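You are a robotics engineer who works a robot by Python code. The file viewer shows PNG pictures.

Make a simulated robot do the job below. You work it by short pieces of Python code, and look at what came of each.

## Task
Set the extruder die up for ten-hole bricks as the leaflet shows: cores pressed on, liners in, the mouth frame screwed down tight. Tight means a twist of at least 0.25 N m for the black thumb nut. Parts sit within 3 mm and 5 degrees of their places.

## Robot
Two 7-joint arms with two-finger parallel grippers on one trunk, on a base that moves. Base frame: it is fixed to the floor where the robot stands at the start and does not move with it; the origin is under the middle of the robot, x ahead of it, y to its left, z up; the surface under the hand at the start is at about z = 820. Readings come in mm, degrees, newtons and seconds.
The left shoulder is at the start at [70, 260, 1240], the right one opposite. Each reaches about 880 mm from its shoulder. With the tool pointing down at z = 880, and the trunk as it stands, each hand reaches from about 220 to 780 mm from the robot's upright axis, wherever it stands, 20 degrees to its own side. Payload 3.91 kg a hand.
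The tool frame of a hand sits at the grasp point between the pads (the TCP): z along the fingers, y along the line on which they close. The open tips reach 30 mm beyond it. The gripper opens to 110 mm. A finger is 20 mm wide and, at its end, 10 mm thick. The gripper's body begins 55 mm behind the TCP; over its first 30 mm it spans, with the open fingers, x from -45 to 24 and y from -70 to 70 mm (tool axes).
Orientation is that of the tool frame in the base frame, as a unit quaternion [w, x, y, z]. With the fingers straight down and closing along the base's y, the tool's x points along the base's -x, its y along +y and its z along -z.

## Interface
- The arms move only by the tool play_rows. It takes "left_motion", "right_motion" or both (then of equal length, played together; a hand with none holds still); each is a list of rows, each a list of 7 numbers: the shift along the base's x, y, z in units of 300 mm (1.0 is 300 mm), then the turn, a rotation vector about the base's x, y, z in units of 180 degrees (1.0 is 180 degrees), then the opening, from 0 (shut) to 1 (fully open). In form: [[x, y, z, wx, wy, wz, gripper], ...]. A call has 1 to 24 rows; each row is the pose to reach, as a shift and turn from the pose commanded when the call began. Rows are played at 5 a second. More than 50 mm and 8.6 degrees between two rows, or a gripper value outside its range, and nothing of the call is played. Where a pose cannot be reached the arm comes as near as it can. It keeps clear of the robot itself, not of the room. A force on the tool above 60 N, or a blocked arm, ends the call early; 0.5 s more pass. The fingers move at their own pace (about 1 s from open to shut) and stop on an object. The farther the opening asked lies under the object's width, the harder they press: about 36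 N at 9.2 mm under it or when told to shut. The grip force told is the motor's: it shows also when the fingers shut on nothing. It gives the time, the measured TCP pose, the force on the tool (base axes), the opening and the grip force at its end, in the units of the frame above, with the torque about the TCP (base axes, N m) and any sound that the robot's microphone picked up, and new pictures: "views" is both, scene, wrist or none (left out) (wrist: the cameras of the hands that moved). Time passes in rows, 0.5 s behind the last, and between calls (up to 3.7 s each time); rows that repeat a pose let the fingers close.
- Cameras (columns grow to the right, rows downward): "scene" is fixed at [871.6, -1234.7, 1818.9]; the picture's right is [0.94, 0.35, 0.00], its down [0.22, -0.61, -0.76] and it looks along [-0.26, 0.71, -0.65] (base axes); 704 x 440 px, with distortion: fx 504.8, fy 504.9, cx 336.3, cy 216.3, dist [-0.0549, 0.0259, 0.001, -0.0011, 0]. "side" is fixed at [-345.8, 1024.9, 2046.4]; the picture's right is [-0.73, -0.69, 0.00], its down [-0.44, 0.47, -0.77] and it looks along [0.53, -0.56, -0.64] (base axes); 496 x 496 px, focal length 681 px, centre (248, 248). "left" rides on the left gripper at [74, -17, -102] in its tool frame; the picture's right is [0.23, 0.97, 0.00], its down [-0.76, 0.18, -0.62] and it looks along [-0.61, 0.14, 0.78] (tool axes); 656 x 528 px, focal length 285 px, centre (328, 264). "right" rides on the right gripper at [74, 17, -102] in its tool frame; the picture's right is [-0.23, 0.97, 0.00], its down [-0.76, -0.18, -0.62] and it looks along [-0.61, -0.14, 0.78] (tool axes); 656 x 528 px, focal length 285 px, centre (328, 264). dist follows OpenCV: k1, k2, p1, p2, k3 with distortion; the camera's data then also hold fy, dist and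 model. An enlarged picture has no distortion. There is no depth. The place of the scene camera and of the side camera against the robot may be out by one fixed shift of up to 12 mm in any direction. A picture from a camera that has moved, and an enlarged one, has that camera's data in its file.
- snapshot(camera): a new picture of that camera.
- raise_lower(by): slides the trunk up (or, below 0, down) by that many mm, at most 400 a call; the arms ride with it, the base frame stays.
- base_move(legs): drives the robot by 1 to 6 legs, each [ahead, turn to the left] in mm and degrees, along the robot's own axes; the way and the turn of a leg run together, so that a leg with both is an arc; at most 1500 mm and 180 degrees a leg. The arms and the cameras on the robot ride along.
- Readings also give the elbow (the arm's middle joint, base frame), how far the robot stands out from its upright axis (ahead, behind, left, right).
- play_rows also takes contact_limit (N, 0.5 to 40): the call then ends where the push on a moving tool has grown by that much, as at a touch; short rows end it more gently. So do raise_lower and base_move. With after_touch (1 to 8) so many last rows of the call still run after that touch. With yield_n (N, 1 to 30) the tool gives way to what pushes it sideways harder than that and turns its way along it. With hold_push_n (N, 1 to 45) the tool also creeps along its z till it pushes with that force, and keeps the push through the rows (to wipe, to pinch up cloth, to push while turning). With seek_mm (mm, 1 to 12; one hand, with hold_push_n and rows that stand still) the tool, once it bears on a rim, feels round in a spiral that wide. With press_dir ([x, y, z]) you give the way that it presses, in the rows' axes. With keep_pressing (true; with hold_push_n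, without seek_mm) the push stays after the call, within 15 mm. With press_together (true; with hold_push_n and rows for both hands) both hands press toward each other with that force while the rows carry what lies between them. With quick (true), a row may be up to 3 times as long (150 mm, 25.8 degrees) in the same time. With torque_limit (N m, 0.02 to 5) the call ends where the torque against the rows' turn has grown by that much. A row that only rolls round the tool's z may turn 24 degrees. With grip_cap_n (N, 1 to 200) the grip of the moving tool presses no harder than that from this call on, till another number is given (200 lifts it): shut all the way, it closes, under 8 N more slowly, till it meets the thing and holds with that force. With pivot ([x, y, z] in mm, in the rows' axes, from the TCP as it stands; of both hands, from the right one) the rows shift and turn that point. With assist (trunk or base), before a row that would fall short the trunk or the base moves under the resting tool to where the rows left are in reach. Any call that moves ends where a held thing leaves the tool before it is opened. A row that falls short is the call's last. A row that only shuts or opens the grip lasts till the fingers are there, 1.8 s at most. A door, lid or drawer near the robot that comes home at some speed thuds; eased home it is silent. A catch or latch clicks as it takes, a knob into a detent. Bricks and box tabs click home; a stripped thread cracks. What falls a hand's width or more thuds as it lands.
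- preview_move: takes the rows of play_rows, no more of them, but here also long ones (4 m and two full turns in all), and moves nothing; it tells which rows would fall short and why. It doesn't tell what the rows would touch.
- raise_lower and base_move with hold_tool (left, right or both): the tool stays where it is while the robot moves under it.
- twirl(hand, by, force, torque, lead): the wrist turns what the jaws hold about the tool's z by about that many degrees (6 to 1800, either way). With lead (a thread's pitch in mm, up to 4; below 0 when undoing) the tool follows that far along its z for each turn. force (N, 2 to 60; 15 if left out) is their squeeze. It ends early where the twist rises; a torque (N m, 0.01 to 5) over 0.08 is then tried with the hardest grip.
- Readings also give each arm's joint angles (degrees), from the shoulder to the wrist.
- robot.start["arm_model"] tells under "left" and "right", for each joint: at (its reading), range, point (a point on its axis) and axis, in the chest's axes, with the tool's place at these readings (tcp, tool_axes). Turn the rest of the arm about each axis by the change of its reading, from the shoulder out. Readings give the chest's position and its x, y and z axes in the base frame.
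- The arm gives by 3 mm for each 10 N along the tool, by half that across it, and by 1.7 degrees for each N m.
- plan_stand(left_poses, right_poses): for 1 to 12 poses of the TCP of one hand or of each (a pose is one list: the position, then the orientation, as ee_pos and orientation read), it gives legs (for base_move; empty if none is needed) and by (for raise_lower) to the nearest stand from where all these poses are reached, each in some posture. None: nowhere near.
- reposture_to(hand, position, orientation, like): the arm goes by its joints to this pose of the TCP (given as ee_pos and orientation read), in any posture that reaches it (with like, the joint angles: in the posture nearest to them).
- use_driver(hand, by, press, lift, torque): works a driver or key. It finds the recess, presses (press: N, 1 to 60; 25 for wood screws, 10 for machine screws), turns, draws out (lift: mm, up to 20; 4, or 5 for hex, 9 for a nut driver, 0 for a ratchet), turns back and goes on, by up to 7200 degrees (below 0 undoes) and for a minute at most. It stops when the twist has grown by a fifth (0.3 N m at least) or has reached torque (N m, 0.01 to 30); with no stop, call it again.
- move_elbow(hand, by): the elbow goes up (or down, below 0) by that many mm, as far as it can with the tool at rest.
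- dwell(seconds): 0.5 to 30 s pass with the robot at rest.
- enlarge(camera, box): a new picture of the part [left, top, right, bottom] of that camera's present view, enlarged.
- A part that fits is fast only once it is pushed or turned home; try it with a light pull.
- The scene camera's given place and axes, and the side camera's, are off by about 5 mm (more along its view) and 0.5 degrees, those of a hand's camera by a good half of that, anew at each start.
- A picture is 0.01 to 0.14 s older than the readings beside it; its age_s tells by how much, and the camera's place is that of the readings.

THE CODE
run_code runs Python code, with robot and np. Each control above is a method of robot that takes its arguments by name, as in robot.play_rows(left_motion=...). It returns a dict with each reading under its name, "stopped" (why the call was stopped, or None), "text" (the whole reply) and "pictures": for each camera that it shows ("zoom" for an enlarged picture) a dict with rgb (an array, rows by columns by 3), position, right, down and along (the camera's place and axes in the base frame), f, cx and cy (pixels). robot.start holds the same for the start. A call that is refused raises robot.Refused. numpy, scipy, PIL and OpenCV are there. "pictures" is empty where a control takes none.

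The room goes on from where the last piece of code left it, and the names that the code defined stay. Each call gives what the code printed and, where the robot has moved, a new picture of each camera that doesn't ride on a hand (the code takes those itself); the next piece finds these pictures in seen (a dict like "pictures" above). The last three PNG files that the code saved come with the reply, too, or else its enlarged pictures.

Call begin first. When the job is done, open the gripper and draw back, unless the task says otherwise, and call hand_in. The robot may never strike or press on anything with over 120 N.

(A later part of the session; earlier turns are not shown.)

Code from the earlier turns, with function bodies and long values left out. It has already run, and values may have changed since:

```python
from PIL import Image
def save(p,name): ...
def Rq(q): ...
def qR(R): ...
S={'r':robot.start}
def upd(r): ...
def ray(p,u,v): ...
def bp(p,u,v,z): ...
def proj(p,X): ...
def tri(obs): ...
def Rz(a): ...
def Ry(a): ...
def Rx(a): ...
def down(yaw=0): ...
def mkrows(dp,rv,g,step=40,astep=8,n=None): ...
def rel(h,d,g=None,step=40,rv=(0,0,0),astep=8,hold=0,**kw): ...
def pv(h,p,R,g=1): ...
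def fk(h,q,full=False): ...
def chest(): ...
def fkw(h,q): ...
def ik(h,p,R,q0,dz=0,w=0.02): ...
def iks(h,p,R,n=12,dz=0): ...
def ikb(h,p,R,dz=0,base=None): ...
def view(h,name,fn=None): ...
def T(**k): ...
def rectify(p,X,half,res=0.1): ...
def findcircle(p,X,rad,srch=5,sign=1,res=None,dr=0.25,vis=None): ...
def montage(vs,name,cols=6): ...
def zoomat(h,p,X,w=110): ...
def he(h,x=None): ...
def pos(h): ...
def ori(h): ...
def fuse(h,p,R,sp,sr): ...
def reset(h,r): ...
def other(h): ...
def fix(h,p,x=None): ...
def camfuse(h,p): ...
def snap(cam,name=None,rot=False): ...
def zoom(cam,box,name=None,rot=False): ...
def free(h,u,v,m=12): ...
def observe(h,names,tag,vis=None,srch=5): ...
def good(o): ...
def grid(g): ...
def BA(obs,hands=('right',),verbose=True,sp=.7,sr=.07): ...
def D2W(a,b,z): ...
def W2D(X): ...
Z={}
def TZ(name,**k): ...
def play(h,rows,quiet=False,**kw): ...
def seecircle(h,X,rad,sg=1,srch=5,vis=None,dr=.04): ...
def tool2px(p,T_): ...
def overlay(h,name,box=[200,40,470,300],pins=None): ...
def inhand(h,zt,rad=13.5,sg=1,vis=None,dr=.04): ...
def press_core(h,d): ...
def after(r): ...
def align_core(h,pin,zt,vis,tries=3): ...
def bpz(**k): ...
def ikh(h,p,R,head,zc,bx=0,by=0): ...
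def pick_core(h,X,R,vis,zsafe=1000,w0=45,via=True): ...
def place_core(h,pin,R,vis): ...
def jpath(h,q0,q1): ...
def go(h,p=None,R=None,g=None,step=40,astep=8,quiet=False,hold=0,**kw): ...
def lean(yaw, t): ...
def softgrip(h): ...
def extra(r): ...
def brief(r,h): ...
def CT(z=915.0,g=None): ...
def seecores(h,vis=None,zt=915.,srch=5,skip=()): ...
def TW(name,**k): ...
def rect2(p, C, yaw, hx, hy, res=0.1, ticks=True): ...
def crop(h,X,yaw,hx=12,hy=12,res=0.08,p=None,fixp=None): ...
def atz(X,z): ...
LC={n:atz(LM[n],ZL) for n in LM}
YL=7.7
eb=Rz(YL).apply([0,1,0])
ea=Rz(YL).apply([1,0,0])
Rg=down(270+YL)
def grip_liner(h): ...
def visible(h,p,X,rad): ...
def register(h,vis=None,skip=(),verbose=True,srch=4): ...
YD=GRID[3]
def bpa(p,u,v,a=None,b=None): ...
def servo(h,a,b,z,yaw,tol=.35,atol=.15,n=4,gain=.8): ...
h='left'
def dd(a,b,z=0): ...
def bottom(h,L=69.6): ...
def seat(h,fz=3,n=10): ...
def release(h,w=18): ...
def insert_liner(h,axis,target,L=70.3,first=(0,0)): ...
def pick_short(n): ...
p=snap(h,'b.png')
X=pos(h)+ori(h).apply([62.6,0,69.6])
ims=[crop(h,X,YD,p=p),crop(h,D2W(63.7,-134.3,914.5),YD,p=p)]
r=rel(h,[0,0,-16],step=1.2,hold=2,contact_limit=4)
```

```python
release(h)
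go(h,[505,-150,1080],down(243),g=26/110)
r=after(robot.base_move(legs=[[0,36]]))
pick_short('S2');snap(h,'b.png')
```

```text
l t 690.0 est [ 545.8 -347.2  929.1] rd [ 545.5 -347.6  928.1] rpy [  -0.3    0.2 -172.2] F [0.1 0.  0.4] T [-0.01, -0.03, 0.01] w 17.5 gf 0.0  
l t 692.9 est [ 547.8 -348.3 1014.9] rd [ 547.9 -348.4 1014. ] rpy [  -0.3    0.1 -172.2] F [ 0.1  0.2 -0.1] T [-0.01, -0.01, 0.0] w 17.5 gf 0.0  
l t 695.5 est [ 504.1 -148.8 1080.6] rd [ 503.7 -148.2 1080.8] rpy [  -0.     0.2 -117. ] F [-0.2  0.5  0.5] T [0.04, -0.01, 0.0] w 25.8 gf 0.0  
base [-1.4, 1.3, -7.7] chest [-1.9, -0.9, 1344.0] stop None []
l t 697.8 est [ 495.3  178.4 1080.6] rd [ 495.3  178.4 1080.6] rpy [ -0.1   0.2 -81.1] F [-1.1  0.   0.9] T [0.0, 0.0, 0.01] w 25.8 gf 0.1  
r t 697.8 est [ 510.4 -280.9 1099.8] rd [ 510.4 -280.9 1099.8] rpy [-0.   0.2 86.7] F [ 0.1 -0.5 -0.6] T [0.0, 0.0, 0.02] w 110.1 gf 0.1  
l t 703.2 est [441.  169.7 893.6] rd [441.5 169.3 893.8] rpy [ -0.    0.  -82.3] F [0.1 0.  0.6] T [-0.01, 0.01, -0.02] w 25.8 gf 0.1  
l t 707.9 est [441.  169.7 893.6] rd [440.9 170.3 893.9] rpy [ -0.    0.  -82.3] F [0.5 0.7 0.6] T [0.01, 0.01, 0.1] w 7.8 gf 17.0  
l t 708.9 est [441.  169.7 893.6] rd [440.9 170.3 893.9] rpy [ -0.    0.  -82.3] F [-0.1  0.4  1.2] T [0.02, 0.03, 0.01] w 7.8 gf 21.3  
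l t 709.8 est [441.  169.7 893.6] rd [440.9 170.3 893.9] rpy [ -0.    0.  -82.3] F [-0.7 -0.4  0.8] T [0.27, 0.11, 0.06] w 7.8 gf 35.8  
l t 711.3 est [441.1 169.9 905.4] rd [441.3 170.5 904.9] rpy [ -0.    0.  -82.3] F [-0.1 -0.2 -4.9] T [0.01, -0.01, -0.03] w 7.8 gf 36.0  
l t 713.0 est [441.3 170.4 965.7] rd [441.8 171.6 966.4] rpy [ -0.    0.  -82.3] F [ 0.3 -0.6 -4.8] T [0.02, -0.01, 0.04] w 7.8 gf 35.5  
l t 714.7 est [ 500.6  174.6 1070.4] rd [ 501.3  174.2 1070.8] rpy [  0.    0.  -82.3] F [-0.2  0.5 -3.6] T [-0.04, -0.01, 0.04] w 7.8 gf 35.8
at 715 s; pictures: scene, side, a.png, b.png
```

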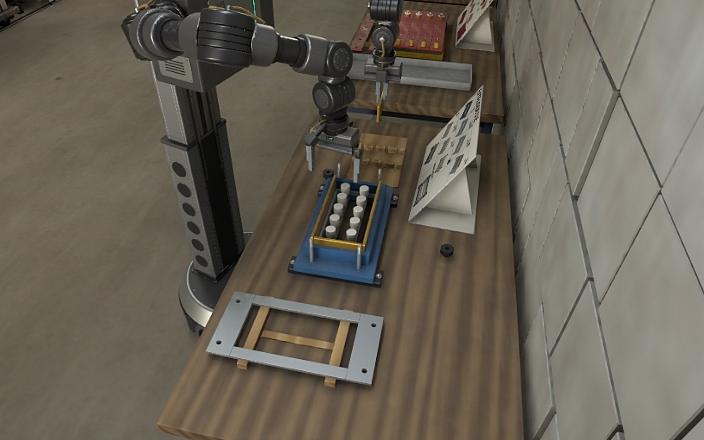

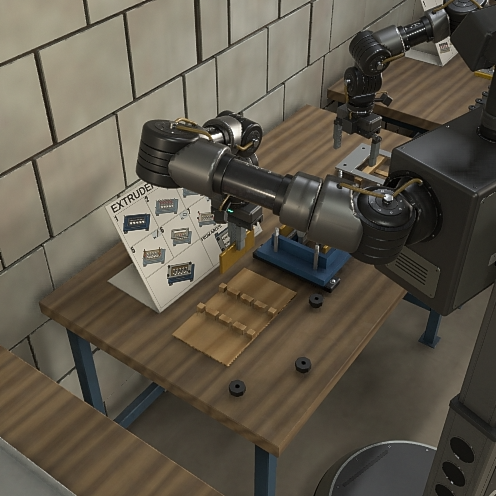

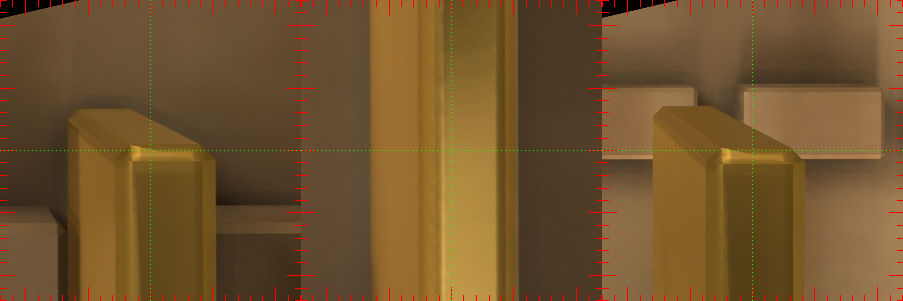

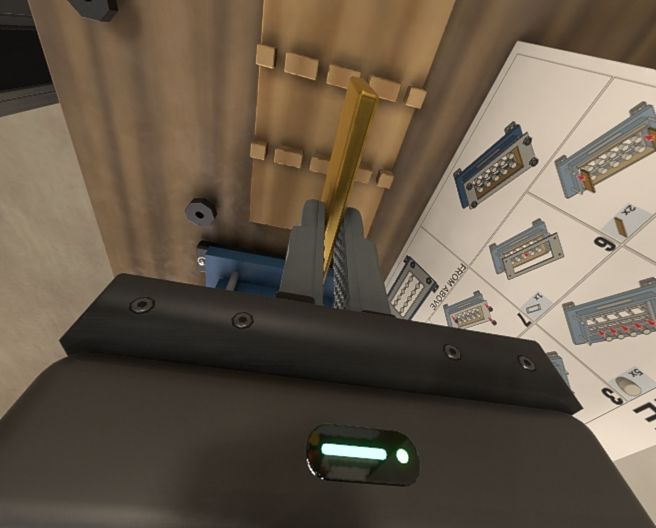

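```python
r=after(robot.base_move(legs=[[0,-22]]))
go(h,D2W(0,134,1060),down(180+YD),step=20,astep=5,hold=1)
go(h,D2W(.15,134.3,1020),down(180+YD),step=15,hold=3);register(h)
go(h,D2W(.15,134.3,992),down(180+YD),step=8,hold=3);register(h)
servo(h,.15,134.3,990,180,n=3,tol=.45,atol=.25)
p=snap(h,'b.png');X=pos(h)+ori(h).apply([63.1,0,69.6]);print(W2D(X));ims=[crop(h,X,YD,p=p),crop(h,D2W(63.9,134.3,914.5),YD,p=p)]
Image.fromarray(np.hstack(ims)).save('a.png')
```

```text
base [-2.0, -2.6, -30.6] chest [-0.7, -0.3, 1356.9] stop None []
l t 716.8 est [ 529.1  -29.1 1069.7] rd [ 529.1  -29.1 1069.7] rpy [   0.     0.  -104.5] F [-0.7 -0.2 -3.9] T [-0.01, -0.01, 0.0] w 7.8 gf 35.8  
r t 716.8 est [ 365.5 -453.5 1101. ] rd [ 365.5 -453.5 1101. ] rpy [ 0.1  0.2 64.4] F [ 0.1 -0.1  0.5] T [0.02, 0.01, -0.01] w 110.1 gf 0.0  
l t 720.0 est [ 509.3  -78.6 1059.3] rd [ 509.6  -78.2 1058.9] rpy [   0.1   -0.1 -172.1] F [ 1.1 -0.3 -3.6] T [0.01, 0.01, -0.02] w 7.8 gf 35.9  
l t 721.2 est [ 508.7  -79.1 1020.4] rd [ 508.8  -79.2 1021. ] rpy [  -0.1   -0.  -172.1] F [-0.1 -0.5 -4.3] T [0.03, 0.0, -0.01] w 7.8 gf 36.4  
 reg ['F0', 'F1', 'N1', 'F2', 'N2', 'F3', 'N3', 'F4', 'N4'] corr [-1.44 -0.01  0.25 -0.03 -0.01  0.08] rms 0.024 -> die [  -1.46  134.63 1020.87] rpy [  -0.1    -0.06 -179.85]
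l t 722.7 est [508.9 -79.1 991.9] rd [510.7 -79.2 991. ] rpy [  -0.2   -0.1 -172.5] F [-0.2  0.1 -4.5] T [0.02, 0.0, -0.04] w 7.8 gf 36.2  
 reg ['F0', 'F1', 'N1', 'F2', 'N2', 'F3', 'N3'] corr [ 1.1   0.52 -0.49 -0.06 -0.04  0.03] rms 0.01 -> die [  1.63 134.59 991.4 ] rpy [ -0.14  -0.06 179.66]
 reg ['F0', 'F1', 'N1', 'F2', 'N2', 'F3', 'N3'] corr [-0.5  -0.48  0.29 -0.02  0.02  0.18] rms 0.022 -> die [ -0.16 133.93 990.6 ] rpy [  -0.13   -0.08 -179.84]
[ 62.84 134.26 920.9 ]
at 723 s; pictures: scene, side, b.png, a.png
```

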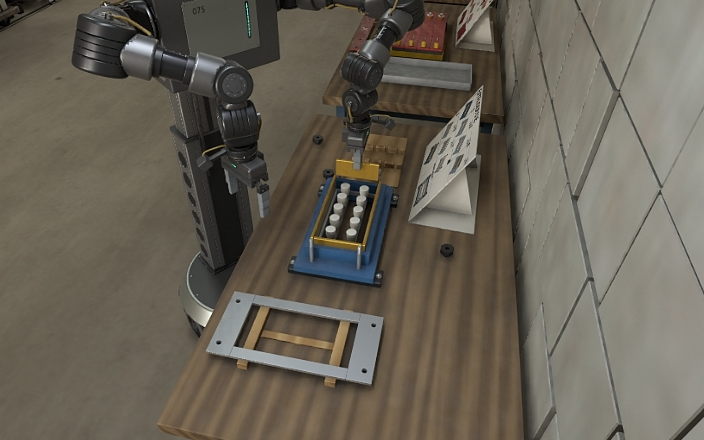

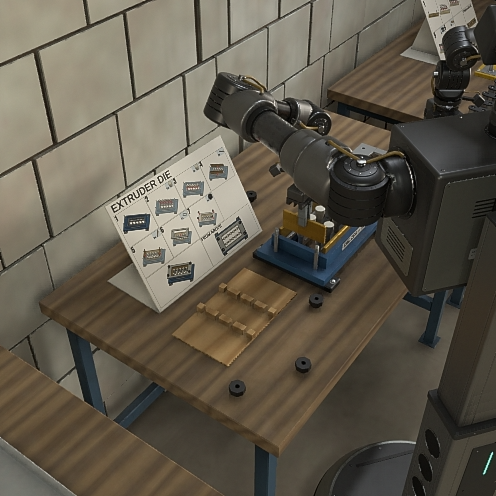

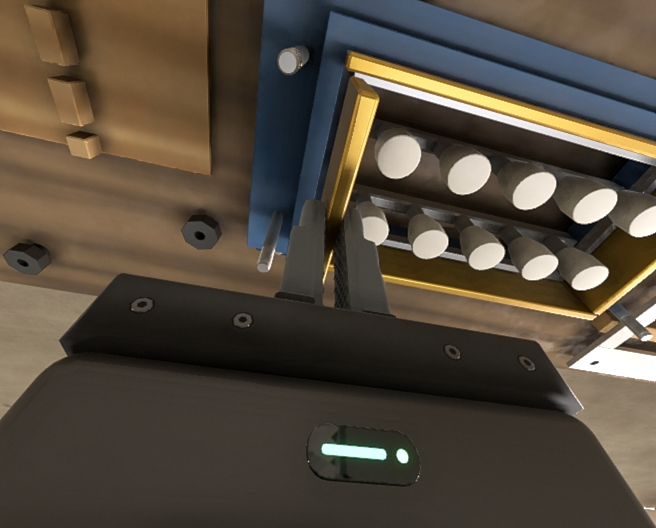

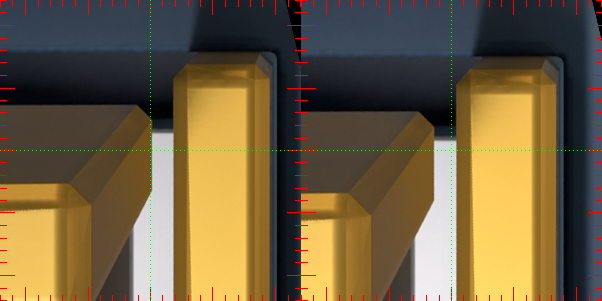

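```python
rel(h,dd(.7,0),hold=2);register(h)
r=rel(h,[0,0,-16],step=1.2,hold=2,contact_limit=4);register(h);assert not r['stopped']
insert_liner(h,1,136.1,L=69.6)
snap(h,'a.png')
```

```text
l t 724.1 est [509.1 -79.4 990.6] rd [509.  -79.6 990.1] rpy [  -0.1   -0.1 -172. ] F [ 0.9 -0.6 -4.2] T [-0.01, -0.02, 0.04] w 7.8 gf 36.1  
 reg ['F0', 'F1', 'N1', 'F2', 'N2', 'F3', 'N3'] corr [-0.6  -0.02  0.05 -0.    0.    0.01] rms 0.012 -> die [ -0.11 134.01 990.62] rpy [  -0.14   -0.08 -179.85]
l t 727.5 est [508.7 -79.5 974.5] rd [510.3 -81.  973.8] rpy [  -0.2   -0.1 -172. ] F [ 0.1 -0.1 -4.5] T [-0.01, -0.02, 0.01] w 7.8 gf 36.5  
 reg ['F0', 'F1', 'N1', 'F2', 'N2', 'F3'] corr [ 0.73 -0.3  -0.04 -0.01  0.    0.02] rms 0.013 -> die [  0.74 133.45 974.54] rpy [  -0.14   -0.09 -179.85]
l t 732.4 est [509.4 -79.9 947.7] rd [509.  -80.6 948.4] rpy [  -0.2   -0.1 -172. ] F [-0.1 -0.1 -4.6] T [0.02, 0.01, 0.01] w 7.8 gf 35.5  
 reg ['F0', 'F1', 'N1', 'F2', 'N2'] corr [-0.28  0.33  0.66 -0.02  0.02  0.02] rms 0.015 -> die [  0.44 133.77 948.52] rpy [  -0.14   -0.11 -179.84]
[  0.3  133.94 878.92]
l t 733.6 est [508.7 -77.3 948.5] rd [508.3 -76.8 948.6] rpy [  -0.2   -0.1 -172. ] F [-0.3  1.2 -5.1] T [0.0, 0.01, -0.02] w 7.8 gf 35.9  
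 reg ['F0', 'F1', 'N1', 'F2'] corr [ 0.41  0.02 -0.32 -0.02  0.04 -0.01] rms 0.012 -> die [  0.86 135.98 948.12] rpy [  -0.15   -0.18 -179.87]
[  0.65 136.16 878.52]
l t 738.0 est [509.2 -77.2 931.1] rd [509.1 -76.7 930.7] rpy [  -0.1   -0.1 -172. ] F [-0.6  0.6 -5.1] T [0.05, 0.02, 0.01] w 7.8 gf 35.7  
l t 738.9 est [509.1 -77.2 929.8] rd [508.9 -76.7 930.2] rpy [  -0.1   -0.1 -172. ] F [-0.6  1.4 -4.5] T [0.03, -0.01, 0.04] w 7.8 gf 35.9  
l t 739.8 est [509.1 -77.1 928.5] rd [508.9 -76.8 928.2] rpy [  -0.1   -0.1 -172. ] F [-0.1  1.3 -3.1] T [0.05, -0.06, -0.01] w 7.8 gf 35.9  
l t 740.7 est [509.1 -77.1 927.3] rd [508.9 -76.8 928.1] rpy [  -0.1   -0.1 -172.1] F [-0.4  0.2 -2.3] T [0.07, -0.03, 0.01] w 7.8 gf 35.7  
l t 741.6 est [509.1 -77.  926.2] rd [508.8 -76.8 927.9] rpy [   0.1    0.3 -172.2] F [-1.8  0.7 -0.4] T [0.06, -0.15, 0.0] w 7.8 gf 35.9  
l t 742.5 est [508.8 -76.8 927.9] rd [508.8 -76.8 927.9] rpy [   0.1    0.3 -172.2] F [1.6 1.9 4.7] T [0.09, 0.03, -0.03] w 7.8 gf 36.1  
 reg ['F0', 'F1', 'N1'] corr [ 0.2  -0.51  0.28 -0.01  0.01  0.1 ] rms 0.005 -> die [  0.38 135.99 927.94] rpy [   0.14    0.28 -179.94]
[  0.73 135.82 858.34]
at 743 s; pictures: scene, side, a.png
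```

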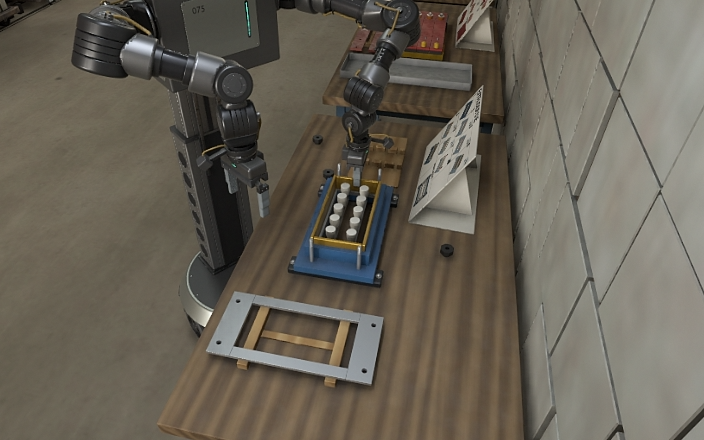

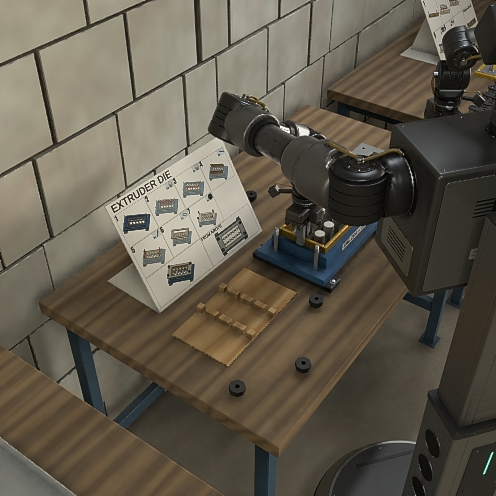

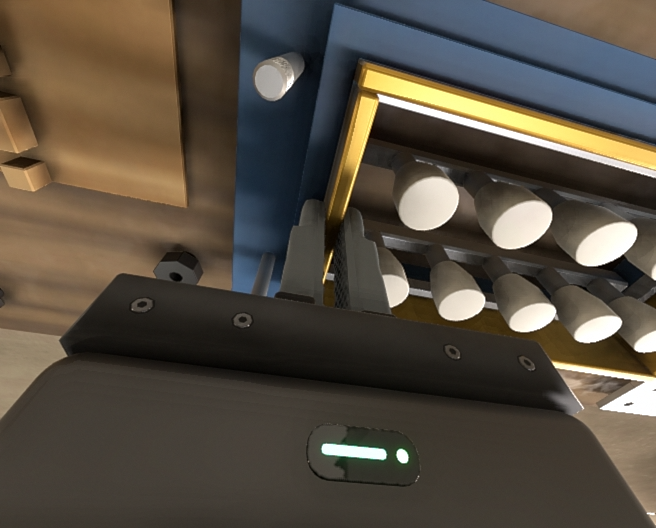

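```python
release(h)
go(h,D2W(0,60,1100),down(270+YD),g=1,hold=3);register(h);zoom(h,[150,0,500,290],'a.png')
go(h,[520,-50,1120],down(250))
go('right',[450,-560,1080],down(60),hold=1)
r=go('right',[500,-590,1060],down(8),hold=3);print(r['right_joint angles']);Z['f1']=snap('right','b.png')
r=go('right',[480,-580,1060],down(98),hold=3);print(r['right_joint angles']);Z['f2']=snap('right','c.png')
```

```text
l t 745.5 est [508.7 -77.3 929.3] rd [509.  -77.5 928.6] rpy [   0.1    0.3 -172.1] F [-0.2 -0.1 -0.5] T [-0.02, 0.03, 0.0] w 17.6 gf 0.2  
l t 747.7 est [ 508.9  -77.5 1018.7] rd [ 509.2  -77.6 1017.4] rpy [   0.1    0.3 -172.1] F [-0.3 -0.5  0. ] T [0.03, -0.01, -0.02] w 17.6 gf 0.0  
l t 750.8 est [ 519.4 -152.8 1098.1] rd [ 519.7 -152.8 1097.1] rpy [  0.1   0.  -82. ] F [ 0.  -0.1  0.1] T [-0.02, -0.03, 0.02] w 109.8 gf 0.0  
 reg ['F0', 'N0', 'F1', 'N1', 'F2', 'N2', 'F3', 'N3', 'F4', 'N4'] corr [-0.57 -1.24 -0.93 -0.01 -0.06  0.16] rms 0.016 -> die [  -0.28   58.34 1097.68] rpy [  0.08  -0.01 -89.73]
l t 752.3 est [ 519.8  -49.9 1120.2] rd [ 519.5  -49.8 1120.6] rpy [  -0.    -0.2 -110.2] F [ 0.1 -0.5  0. ] T [0.0, -0.02, 0.01] w 109.8 gf 0.0  
r t 753.7 est [ 449.3 -560.3 1081.1] rd [ 449.  -560.5 1081.7] rpy [-0.   0.1 60. ] F [-0.2  0.9  0.8] T [0.01, 0.0, 0.01] w 110.1 gf 0.0  
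r t 755.3 est [ 484.9 -580.4 1065.1] rd [ 484.9 -580.4 1065.1] rpy [-0.1 -0.4 22.5] F [ 0.1 -0.8 -0.3] T [0.01, 0.0, -0.01] w 110.1 gf 0.0  ['right hand out of reach, approached as far as the arm can: row 6 (row 6: joint 3 at its end (1 is at the shoul']
Traceback (most recent call last):
  File "code86", line 6, in <module>
    r=go('right',[500,-590,1060],down(8),hold=3);print(r['right_joint angles']);Z['f1']=snap('right','b.png')
  File "code51", line 12, in go
    if 'out of reach' in r['text']: raise RuntimeError('short '+str(r[h+'_joint angles']))
                                    ^^^^^^^^^^^^^^^^^^^^^^^^^^^^^^^^^^^^^^^^^^^^^^^^^^^^^^
RuntimeError: short [92.1, -0.6, -146.6, 22.0, -62.6, 52.0, 72.3]
at 755 s; pictures: scene, side, a.png
```

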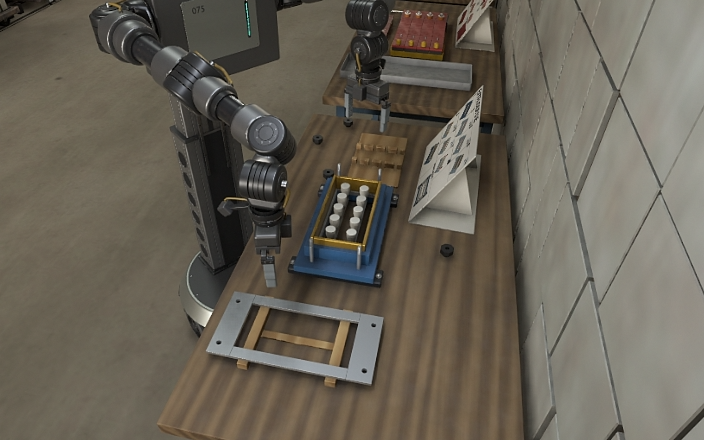

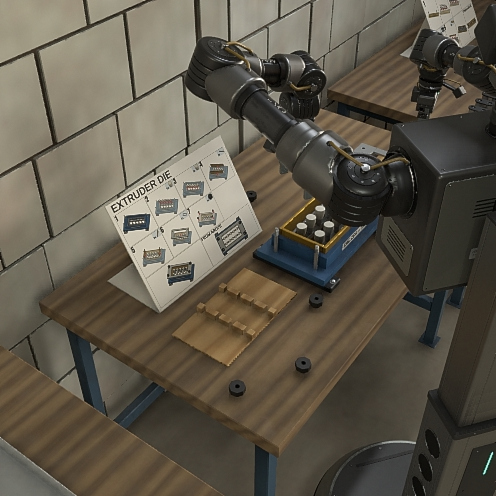

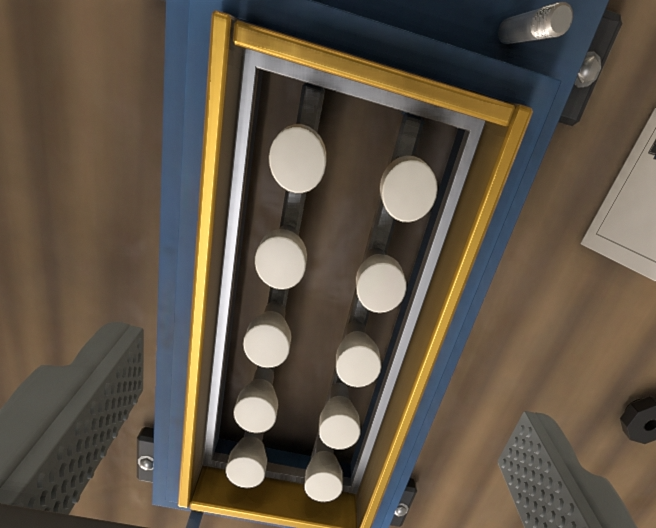

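```python
go('right',[380,-560,1090],down(60))
r=after(robot.base_move(legs=[[0,30]]))
go('right',[520,-500,1080],down(98),hold=1)
r=go('right',[520,-570,1060],down(98),hold=3);print(r['right_joint angles']);Z['f1']=snap('right','a.png')
r=go('right',[540,-580,1060],down(188),hold=3);print(r['right_joint angles']);Z['f2']=snap('right','b.png')
r=go('right',[520,-590,1060],down(278),hold=3);print(r['right_joint angles']);Z['f3']=snap('right','c.png')
```

```text
r t 757.0 est [ 380.2 -558.3 1089.9] rd [ 380.3 -557.4 1089.8] rpy [-0.1  0.1 60.1] F [ 0.4  0.3 -0.3] T [0.03, 0.0, 0.04] w 110.1 gf 0.1  
base [0.0, -3.9, -0.5] chest [-1.1, 1.0, 1355.4] stop None []
l t 759.3 est [ 474.   218.6 1120.4] rd [ 474.   218.6 1120.4] rpy [ -0.2  -0.3 -80.3] F [ 0.1  0.  -0.1] T [-0.03, -0.01, 0.0] w 109.8 gf 0.0  
r t 759.3 est [ 607.1 -293.  1089.9] rd [ 607.1 -293.  1089.9] rpy [ 0.1  0.2 90. ] F [ 0.7 -0.2 -0.1] T [0.0, 0.04, -0.01] w 110.1 gf 0.0  
r t 761.1 est [ 520.4 -500.6 1080.2] rd [ 520.5 -500.8 1080.3] rpy [-0.1  0.  98. ] F [0.  0.7 0.1] T [-0.02, -0.03, 0.0] w 110.1 gf 0.0  
r t 762.7 est [ 519.9 -569.7 1059.9] rd [ 519.8 -569.3 1059.8] rpy [-0.1  0.  97.9] F [0.3 1.2 0. ] T [0.01, -0.02, 0.01] w 110.1 gf 0.0  
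[106.5, 56.0, -129.4, 73.9, -67.5, 15.6, 9.5]
r t 765.7 est [ 540.1 -580.4 1059.4] rd [ 540.1 -580.7 1059. ] rpy [   0.1    0.  -171.9] F [-0.2 -0.2  0.7] T [0.01, 0.01, 0.02] w 110.1 gf 0.1  
[104.9, 51.9, -131.4, 65.6, -66.1, 20.1, -84.1]
r t 768.8 est [ 520.7 -590.3 1060.4] rd [ 521.1 -590.4 1060.6] rpy [  0.1   0.  -82. ] F [-0.1  0.8 -0.2] T [0.0, 0.0, 0.0] w 110.1 gf 0.1  
[107.9, 54.9, -135.5, 70.3, -63.7, 19.5, -172.5]
at 769 s; pictures: scene, side, a.png, b.png, c.png
```

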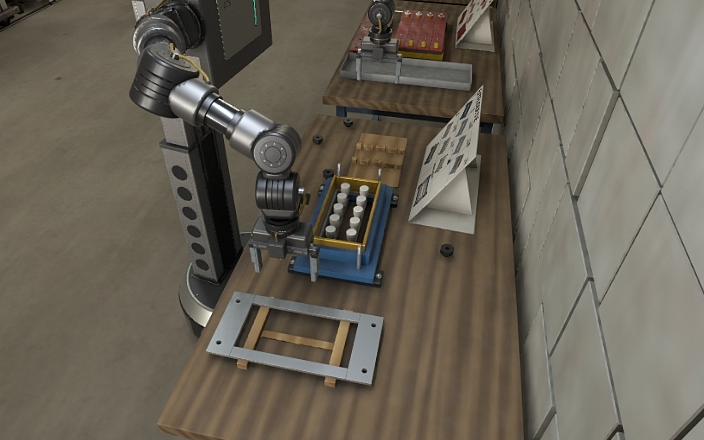

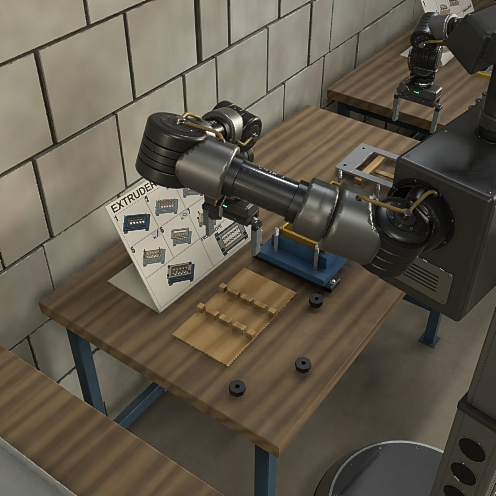

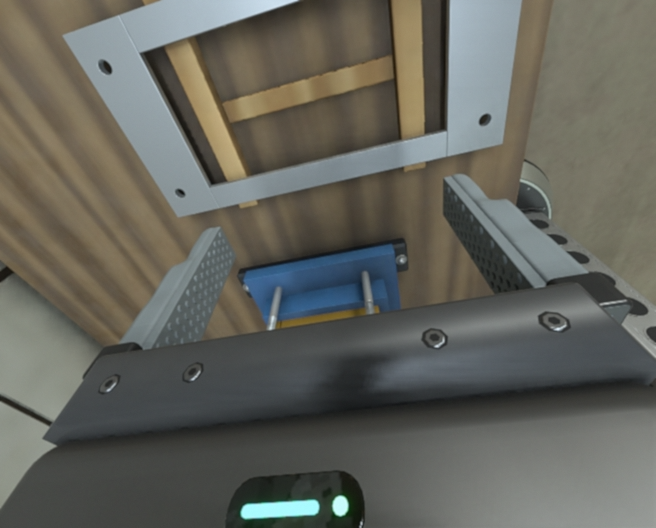

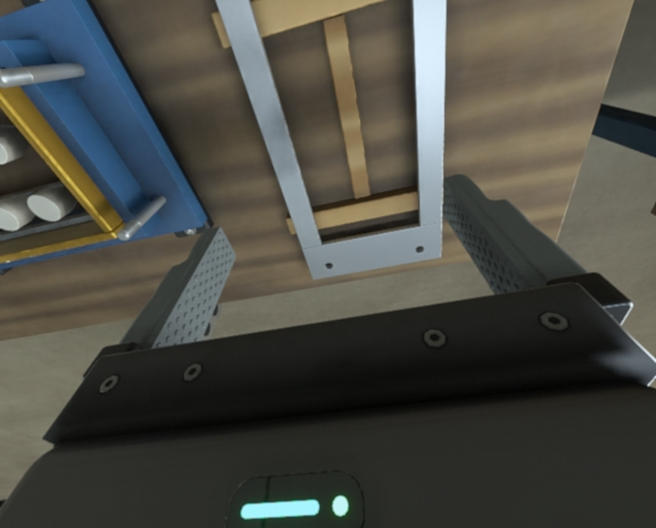

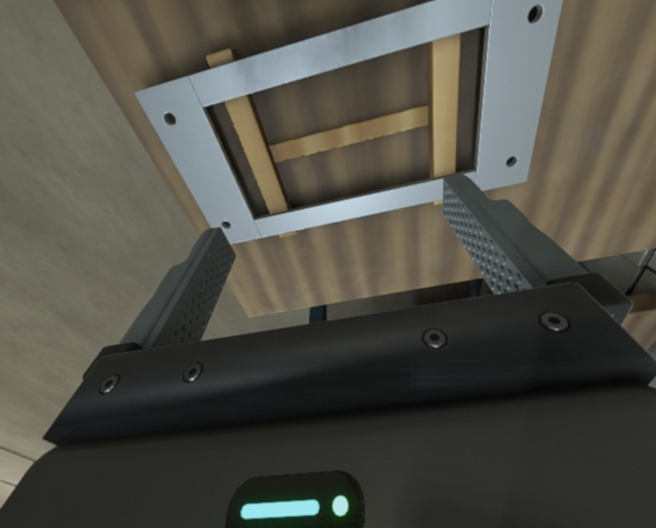

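```python
h1=TW('hole near +y',f1=(485,120),f2=(329,266),f3=(169,119))
h2=TW('hole near -y',f2=(420,250),f3=(226,225))
h3=TW('hole far +y',f1=(180,193),f3=(535,14))
h4=TW('hole far -y',f1=(105,67),f3=(511,161))
c1=TW('corner near +y',f1=(503,145),f2=(312,279),f3=(136,93))
c4=TW('corner far -y',f1=(63,34),f3=(527,181))
i1=TW('inner near +y',f1=(447,129),f2=(321,244),f3=(204,107))
i3=TW('inner far +y',f1=(211,185),f3=(486,26))
i2=TW('inner near -y',f2=(420,225),f3=(260,236))
print(np.linalg.norm(h1-h2),np.linalg.norm(h1-h3),np.linalg.norm(h3-h4),np.linalg.norm(h2-h4),(h1+h2+h3+h4)/4,np.degrees(np.arctan2((h3-h1)[1],(h3-h1)[0])))
Z['f4']=zoom('right',[125,35,285,165],'a.png')
zoom('scene',[195,280,395,400],'b.png')
```

```text
hole near +y [ 366.4 -565.6  851.5] [0.7, 0.4, 1.0]
hole near -y [ 384.  -687.6  851.9] [0.1, 0.1]
hole far +y [ 697.5 -517.3  849.3] [0.5, 0.5]
hole far -y [ 715.6 -639.6  848.3] [0.7, 0.7]
corner near +y [ 344.8 -540.5  852.7] [1.2, 1.4, 1.1]
corner far -y [ 740.7 -665.   846.2] [0.4, 0.4]
inner near +y [ 401.4 -558.9  847.1] [0.4, 0.8, 0.4]
inner far +y [ 661.2 -521.5  844.1] [0.2, 0.2]
inner near -y [ 441.6 -675.3  893.5] [6.9, 6.9]
123.26614171851169 334.6140935742048 123.60832623418834 335.07669789864843 [ 540.86 -602.53  850.25] 8.305298529576199
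at 769 s; pictures: a.png, b.png
```

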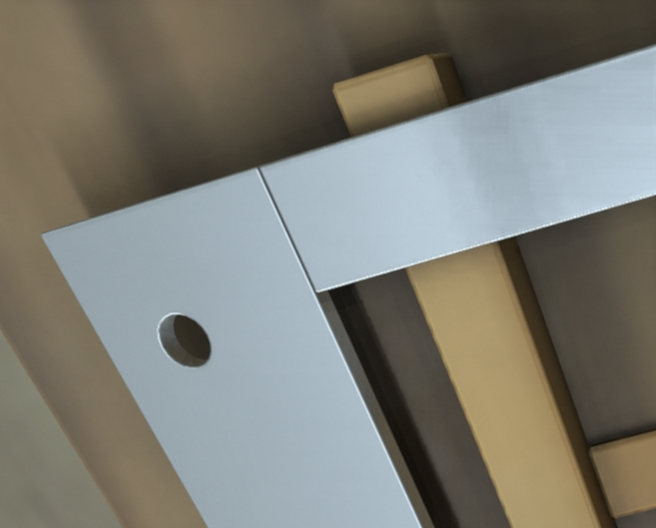

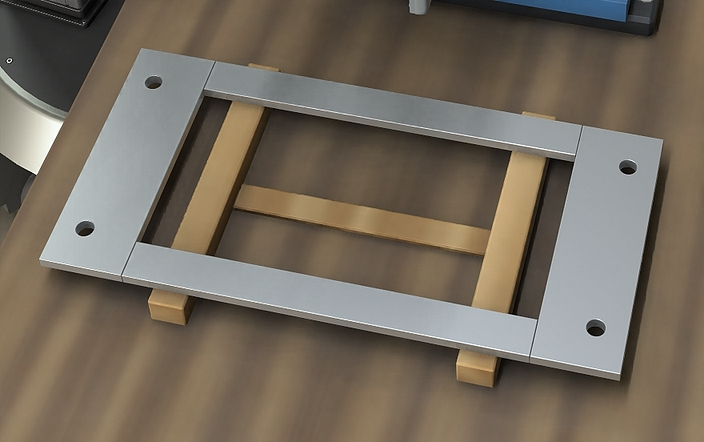

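```python
h='right'
FC=np.array([540.9,-602.5,850.]);FY=8.1
def F2W(l,w,z=850.): return np.r_[(FC+Rz(FY).apply([l,w,0]))[:2],z]
def W2F(X): return np.r_[Rz(-FY).apply(X-FC)[:2],X[2]]
vis=[]
for l,w in [(-168,62),(168,62),(168,-62)]:
    print(seecircle(h,F2W(l,w),6,sg=-1,srch=4,vis=vis,dr=.2))
p=Z['f4']
for n,uv in dict(corner=(42,234),seam=(259,167),inner=(317,292),inner2=(423,527),inner3=(655,195),out3=(655,45)).items(): print(n,W2F(bp(p,*uv,850)))
o,d=ray(p,434,510)
for z in [850,845,844,843,842,841,840]: print(z,'inner bottom',W2F(bp(p,441,520,z)),'beam',W2F(bp(p,409,268,z)),W2F(bp(p,498,243,z)))
montage(vis,'a.png',3)
pp=zoom(h,[400,0,560,130],'b.png')
```

```text
(array([ 365.27, -566.18,  850.  ]), np.float64(5.900641831328965), np.float64(2.0411550683763675))
(array([ 696.85, -517.44,  850.  ]), np.float64(5.815750785531145), np.float64(2.022429380858572))
(array([ 714.7, -639.6,  850. ]), np.float64(5.822668861791913), np.float64(1.9393401263521244))
corner [-188.23   88.48  850.  ]
seam [-132.68   88.77  850.  ]
inner [-132.34   63.14  850.  ]
inner2 [-132.36    5.83  850.  ]
inner3 [-48.03  63.43 850.  ]
out3 [-39.41  89.21 850.  ]
850 inner bottom [-126.88    6.46  850.  ] beam [-108.86   62.76  850.  ] [-86.49  62.74 850.  ]
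845 inner bottom [-128.87    5.17  845.  ] beam [-110.57   62.38  845.  ] [-87.84  62.36 845.  ]
844 inner bottom [-129.27    4.91  844.  ] beam [-110.91   62.31  844.  ] [-88.11  62.29 844.  ]
843 inner bottom [-129.67    4.65  843.  ] beam [-111.25   62.23  843.  ] [-88.38  62.21 843.  ]
842 inner bottom [-130.07    4.4   842.  ] beam [-111.59   62.16  842.  ] [-88.65  62.14 842.  ]
841 inner bottom [-130.47    4.14  841.  ] beam [-111.93   62.08  841.  ] [-88.92  62.06 841.  ]
840 inner bottom [-130.87    3.88  840.  ] beam [-112.27   62.    840.  ] [-89.19  61.98 840.  ]
at 769 s; pictures: a.png, b.png
```

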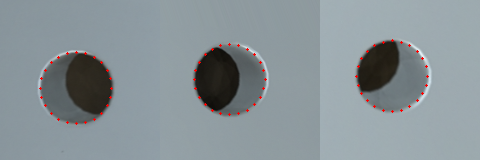

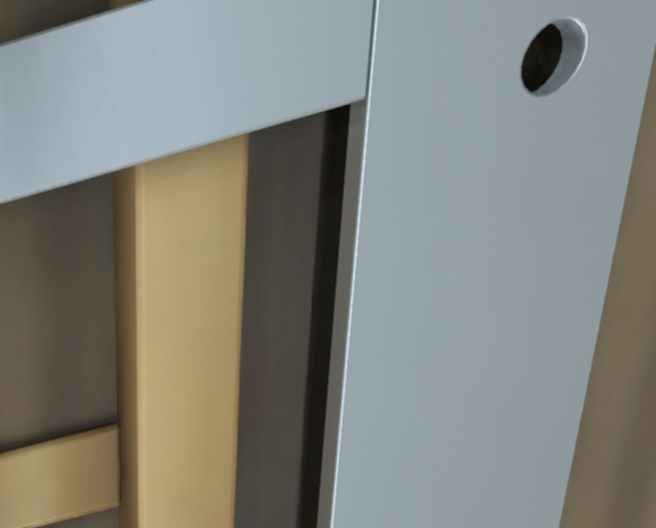

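```python
for bx,by in [(100,-400),(70,-420),(110,-450)]:
  for hd in [-25,-35]:
    print(bx,by,hd,'pick')
    for z in [869,1030]:
        print('   ',ikh('left',F2W(160,0,z),down(98),hd,1330,bx,by),ikh('right',F2W(-160,0,z),down(98),hd,1330,bx,by))
  for hd in [20]:
    print(bx,by,hd,'place')
    for z in [940,1030]:
        print('   ',ikh('left',D2W(0,160,z),down(188),hd,1330,bx,by),ikh('right',D2W(0,-160,z),down(188),hd,1330,bx,by))
```

```text
100 -400 -25 pick
    (np.float64(0.0), 18, [77.0, -5.0, -117.0, 37.0, -63.0, 11.0, -99.0]) (np.float64(0.0), 20, [78.0, 7.0, -121.0, 112.0, -64.0, -23.0, 70.0])
    (np.float64(0.0), 20, [99.0, 1.0, -122.0, 64.0, -64.0, 22.0, -82.0]) (np.float64(0.0), 14, [105.0, 5.0, -117.0, 130.0, -61.0, -5.0, 87.0])
100 -400 -35 pick
    (np.float64(0.0), 21, [78.0, 15.0, -112.0, 61.0, -63.0, 1.0, -88.0]) (np.float64(0.0), 19, [78.0, -2.0, -119.0, 103.0, -65.0, -18.0, 61.0])
    (np.float64(0.0), 20, [101.0, 18.0, -121.0, 81.0, -64.0, 15.0, -73.0]) (np.float64(0.0), 20, [104.0, -3.0, -115.0, 121.0, -61.0, -0.0, 78.0])
100 -400 20 place
    (np.float64(0.0), 21, [90.0, 23.0, -118.0, 99.0, -63.0, -4.0, -27.0]) (np.float64(0.0), 22, [90.0, 15.0, -119.0, 110.0, -62.0, -9.0, 15.0])
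    (np.float64(0.0), 21, [104.0, 23.0, -120.0, 107.0, -63.0, 5.0, -21.0]) (np.float64(0.0), 22, [104.0, 15.0, -119.0, 118.0, -62.0, 1.0, 22.0])
70 -420 -25 pick
    (np.float64(0.0), 18, [77.0, -5.0, -124.0, 32.0, -60.0, 19.0, -101.0]) (np.float64(0.0), 20, [78.0, 3.0, -119.0, 105.0, -64.0, -19.0, 68.0])
    (np.float64(0.0), 19, [99.0, 3.0, -123.0, 60.0, -65.0, 23.0, -87.0]) (np.float64(0.0), 21, [104.0, 2.0, -116.0, 123.0, -61.0, -1.0, 85.0])
70 -420 -35 pick
    (np.float64(0.0), 22, [78.0, 17.0, -112.0, 58.0, -62.0, 3.0, -93.0]) (np.float64(0.0), 17, [77.0, -6.0, -117.0, 96.0, -66.0, -15.0, 59.0])
    (np.float64(0.0), 20, [101.0, 20.0, -123.0, 78.0, -64.0, 16.0, -78.0]) (np.float64(0.0), 16, [104.0, -7.0, -114.0, 114.0, -62.0, 3.0, 75.0])
70 -420 20 place
    (np.float64(0.0), 21, [90.0, 22.0, -117.0, 90.0, -63.0, -1.0, -34.0]) (np.float64(0.0), 22, [90.0, 13.0, -118.0, 102.0, -62.0, -5.0, 9.0])
    (np.float64(0.0), 21, [103.0, 22.0, -120.0, 98.0, -63.0, 8.0, -27.0]) (np.float64(0.0), 22, [104.0, 14.0, -119.0, 110.0, -62.0, 4.0, 16.0])
110 -450 -25 pick
    (np.float64(0.0), 22, [79.0, 7.0, -114.0, 59.0, -62.0, 3.0, -92.0]) (np.float64(0.0), 19, [77.0, -1.0, -121.0, 112.0, -65.0, -23.0, 78.0])
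    (np.float64(0.0), 21, [101.0, 10.0, -121.0, 79.0, -63.0, 16.0, -77.0]) (np.float64(0.0), 14, [104.0, -3.0, -115.0, 130.0, -61.0, -5.0, 96.0])
110 -450 -35 pick
    (np.float64(0.0), 22, [78.0, 23.0, -112.0, 75.0, -62.0, -4.0, -84.0]) (np.float64(0.0), 14, [76.0, -9.0, -119.0, 103.0, -67.0, -19.0, 69.0])
    (np.float64(0.0), 20, [102.0, 25.0, -121.0, 93.0, -64.0, 10.0, -70.0]) (np.float64(0.0), 13, [104.0, -10.0, -112.0, 121.0, -62.0, -1.0, 86.0])
110 -450 20 place
    (np.float64(0.0), 21, [90.0, 29.0, -117.0, 98.0, -63.0, -4.0, -34.0]) (np.float64(0.0), 22, [90.0, 7.0, -118.0, 104.0, -62.0, -6.0, 17.0])
    (np.float64(0.0), 20, [104.0, 30.0, -121.0, 106.0, -64.0, 5.0, -28.0]) (np.float64(0.0), 23, [104.0, 8.0, -118.0, 112.0, -61.0, 3.0, 24.0])
at 769 s; pictures: none, as the robot has not moved
```

```python
go('right',[500,-450,1110],down(200));go('right',[450,-260,1120],down(130))
go('left',[470,220,1120],down(200));go('left',[470,200,1120],down(130))
bx,by,hd=S['r']['robot x, y, heading'];a=np.degrees(np.arctan2(-410-by,90-bx));dist=np.hypot(-410-by,90-bx)
r=after(robot.base_move(legs=[[0,float(a-hd)],[float(dist),0],[0,float(-32-a)]]))
print(r['left_joint angles'],r['right_joint angles'])
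```

```text
r t 771.3 est [ 499.3 -450.4 1109.5] rd [ 498.9 -450.6 1109.3] rpy [   0.2    0.  -160. ] F [ 0.4 -0.5  0.2] T [0.02, -0.03, 0.01] w 110.1 gf 0.1  
r t 773.7 est [ 450.  -259.6 1120.1] rd [ 450.  -259.5 1120.2] rpy [ -0.2   0.  129.9] F [ 0.1 -0.9 -0.7] T [0.0, 0.0, 0.0] w 110.1 gf 0.0  
l t 776.2 est [ 470.5  219.5 1119.5] rd [ 470.8  219.3 1119.3] rpy [  -0.    -0.1 -160. ] F [ 1.   0.1 -0.2] T [0.02, -0.03, 0.01] w 109.8 gf 0.1  
l t 778.4 est [ 469.9  199.1 1121.4] rd [ 469.9  198.5 1122.4] rpy [  0.1   0.  130. ] F [ 0.7 -0.6 -0.3] T [-0.01, 0.0, -0.03] w 109.8 gf 0.1  
base [91.5, -420.1, -31.6] chest [87.9, -418.1, 1354.6] stop None []
l t 786.7 est [ 594.3 -492.3 1120.3] rd [ 594.3 -492.3 1120.3] rpy [ 0.2 -0.1 98.8] F [-1.7 -0.4  0.4] T [-0.02, -0.01, 0.01] w 109.8 gf 0.0  
r t 786.7 est [ 338.  -875.8 1120.8] rd [ 338.  -875.8 1120.8] rpy [-0.2  0.  98.6] F [ 0.6 -0.4 -0.2] T [-0.03, -0.01, -0.01] w 110.1 gf 0.0  
[114.2, 27.0, -120.7, 117.3, -63.4, 10.9, -52.3] [111.9, 37.0, -116.3, 121.7, -70.1, 8.2, 41.6]
at 787 s; pictures: scene, side
```

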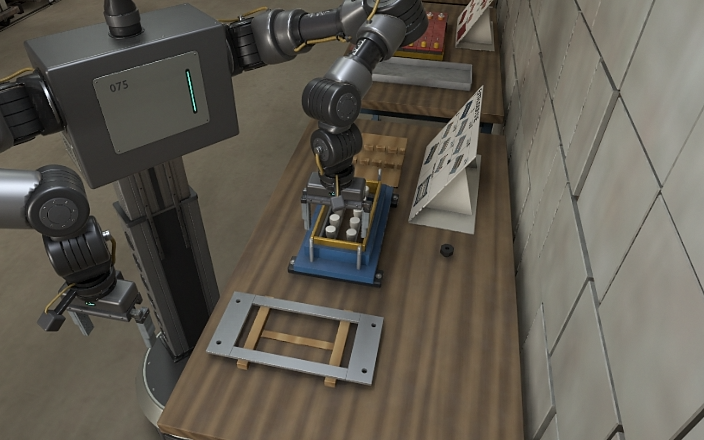

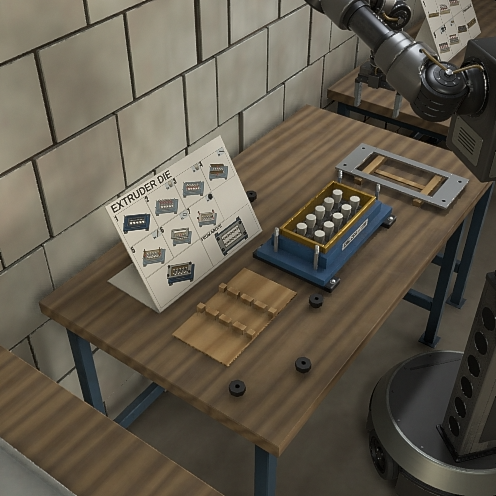

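```python
SG={'left':1,'right':-1}
for h in ['left','right']:
    go(h,F2W(160*SG[h],0,1040),down(90+FY),g=68/110)
    go(h,F2W(160*SG[h],0,950),down(90+FY),hold=3,step=25)
vis=[];HM={}
def holes(h,vis,z=850):
    Ys=[seecircle(h,F2W(168*SG[h],w,z),5.85,sg=-1,srch=5,vis=vis,dr=.05) for w in (-62,62)]
    print(h,[(W2F(y[0]),round(y[1],2),round(y[2],2)) for y in Ys],'dist',np.linalg.norm(Ys[0][0]-Ys[1][0]))
    return [y[0] for y in Ys]
for h in ['left','right']: HM[h]=holes(h,vis)
montage(vis,'a.png',4);snap('left','b.png');snap('right','c.png')
```

```text
l t 788.2 est [ 699.9 -579.4 1042.5] rd [ 700.2 -579.1 1043.7] rpy [ 0.  -0.1 98.3] F [ 0.3  0.1 -0.4] T [-0.02, -0.01, 0.0] w 68.0 gf 0.0  
l t 789.6 est [ 699.9 -580.   950.4] rd [ 700.4 -580.   950.8] rpy [ 0.   0.2 98. ] F [-0.5  0.1  1.3] T [0.01, 0.01, 0.01] w 68.0 gf 0.1  
r t 791.5 est [ 384.6 -622.1 1040.7] rd [ 385.4 -621.1 1041. ] rpy [-0.  -0.1 98.1] F [ 0.6 -0.4 -0.4] T [0.01, -0.01, -0.05] w 85.4 gf 0.7  
r t 793.1 est [ 382.3 -626.1  949.1] rd [ 382.1 -627.   948.3] rpy [ 0.   0.1 98.1] F [ 0.3 -0.9  0.4] T [-0.01, 0.01, -0.02] w 68.2 gf 0.0  
left [(array([167.11, -64.01, 850.  ]), np.float64(5.91), np.float64(2.33)), (array([167.64,  58.64, 850.  ]), np.float64(5.74), np.float64(1.82))] dist 122.65016331700586
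right [(array([-167.27,  -62.39,  850.  ]), np.float64(5.69), np.float64(2.13)), (array([-167.4 ,   61.07,  850.  ]), np.float64(5.79), np.float64(1.69))] dist 123.46003319219099
at 793 s; pictures: scene, side, a.png, b.png, c.png
```

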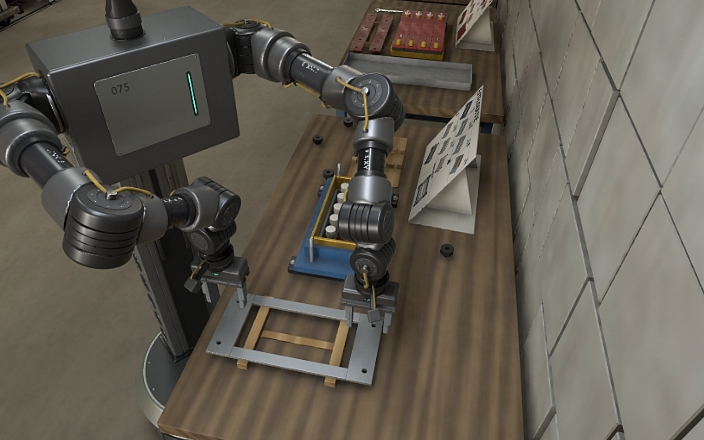

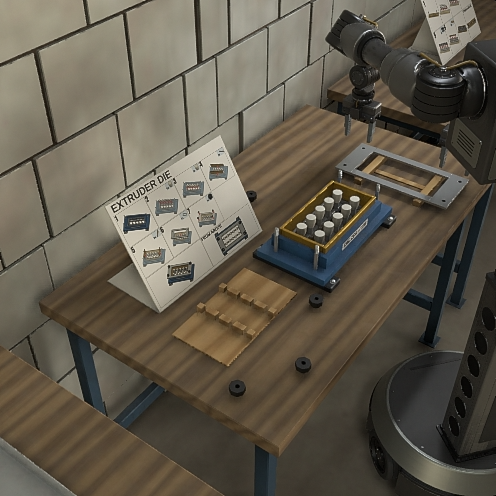

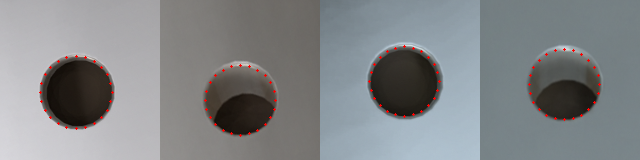

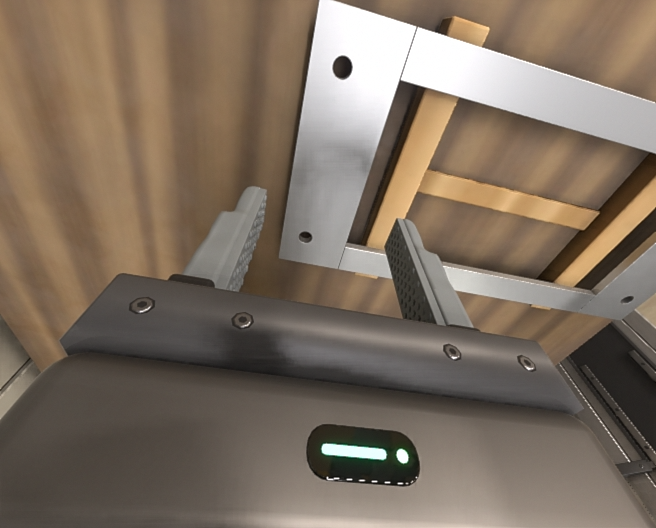

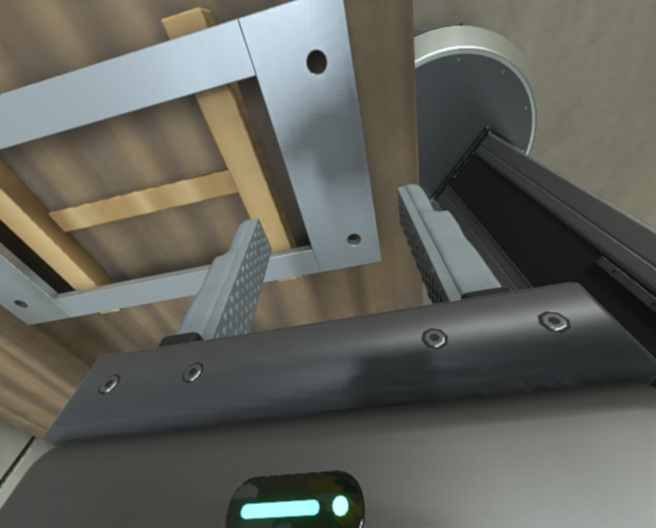

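```python
FC=F2W(0,-1,848);FY=7.8
for h in ['left','right']:
    go(h,F2W(160*SG[h],0,900),down(90+FY),g=66/110,hold=3,step=12)
vis=[]
for h in ['left','right']: HM[h]=holes(h,vis,848)
ims=[]
for h in ['left','right']:
    p=snap(h);ims+=[crop(h,F2W(132*SG[h],-30,848),FY,p=p,hx=8,hy=8),crop(h,F2W(188*SG[h],-30,848),FY,p=p,hx=8,hy=8)]
    print(h,W2F(pos(h)),W2F(p['position']))
Image.fromarray(np.hstack(ims)).save('b.png');montage(vis,'a.png',4)
```

```text
l t 794.8 est [ 699.1 -582.   899.6] rd [ 698.2 -582.6  898.7] rpy [-0.1  0.  97.8] F [ 0.6 -0.5  0.4] T [-0.02, 0.0, -0.02] w 65.5 gf 0.0  
r t 796.5 est [ 382.5 -625.3  900. ] rd [ 382.6 -625.5  900.1] rpy [ 0.1  0.  97.8] F [-0.8 -0.4  0.5] T [0.02, -0.02, -0.01] w 68.0 gf 0.1  
left [(array([168.18, -61.76, 848.  ]), np.float64(5.99), np.float64(2.34)), (array([168.34,  62.36, 848.  ]), np.float64(5.72), np.float64(1.39))] dist 124.11782564459511
right [(array([-167.07,  -61.01,  848.  ]), np.float64(5.79), np.float64(2.12)), (array([-167.88,   64.05,  848.  ]), np.float64(5.82), np.float64(1.54))] dist 125.06156782858719
left [159.39   0.02 899.51] [ 176.43  -75.13 1004.49]
right [-160.34    0.16  900.06] [-175.67  -70.84  999.27]
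at 797 s; pictures: scene, side, b.png, a.png
```

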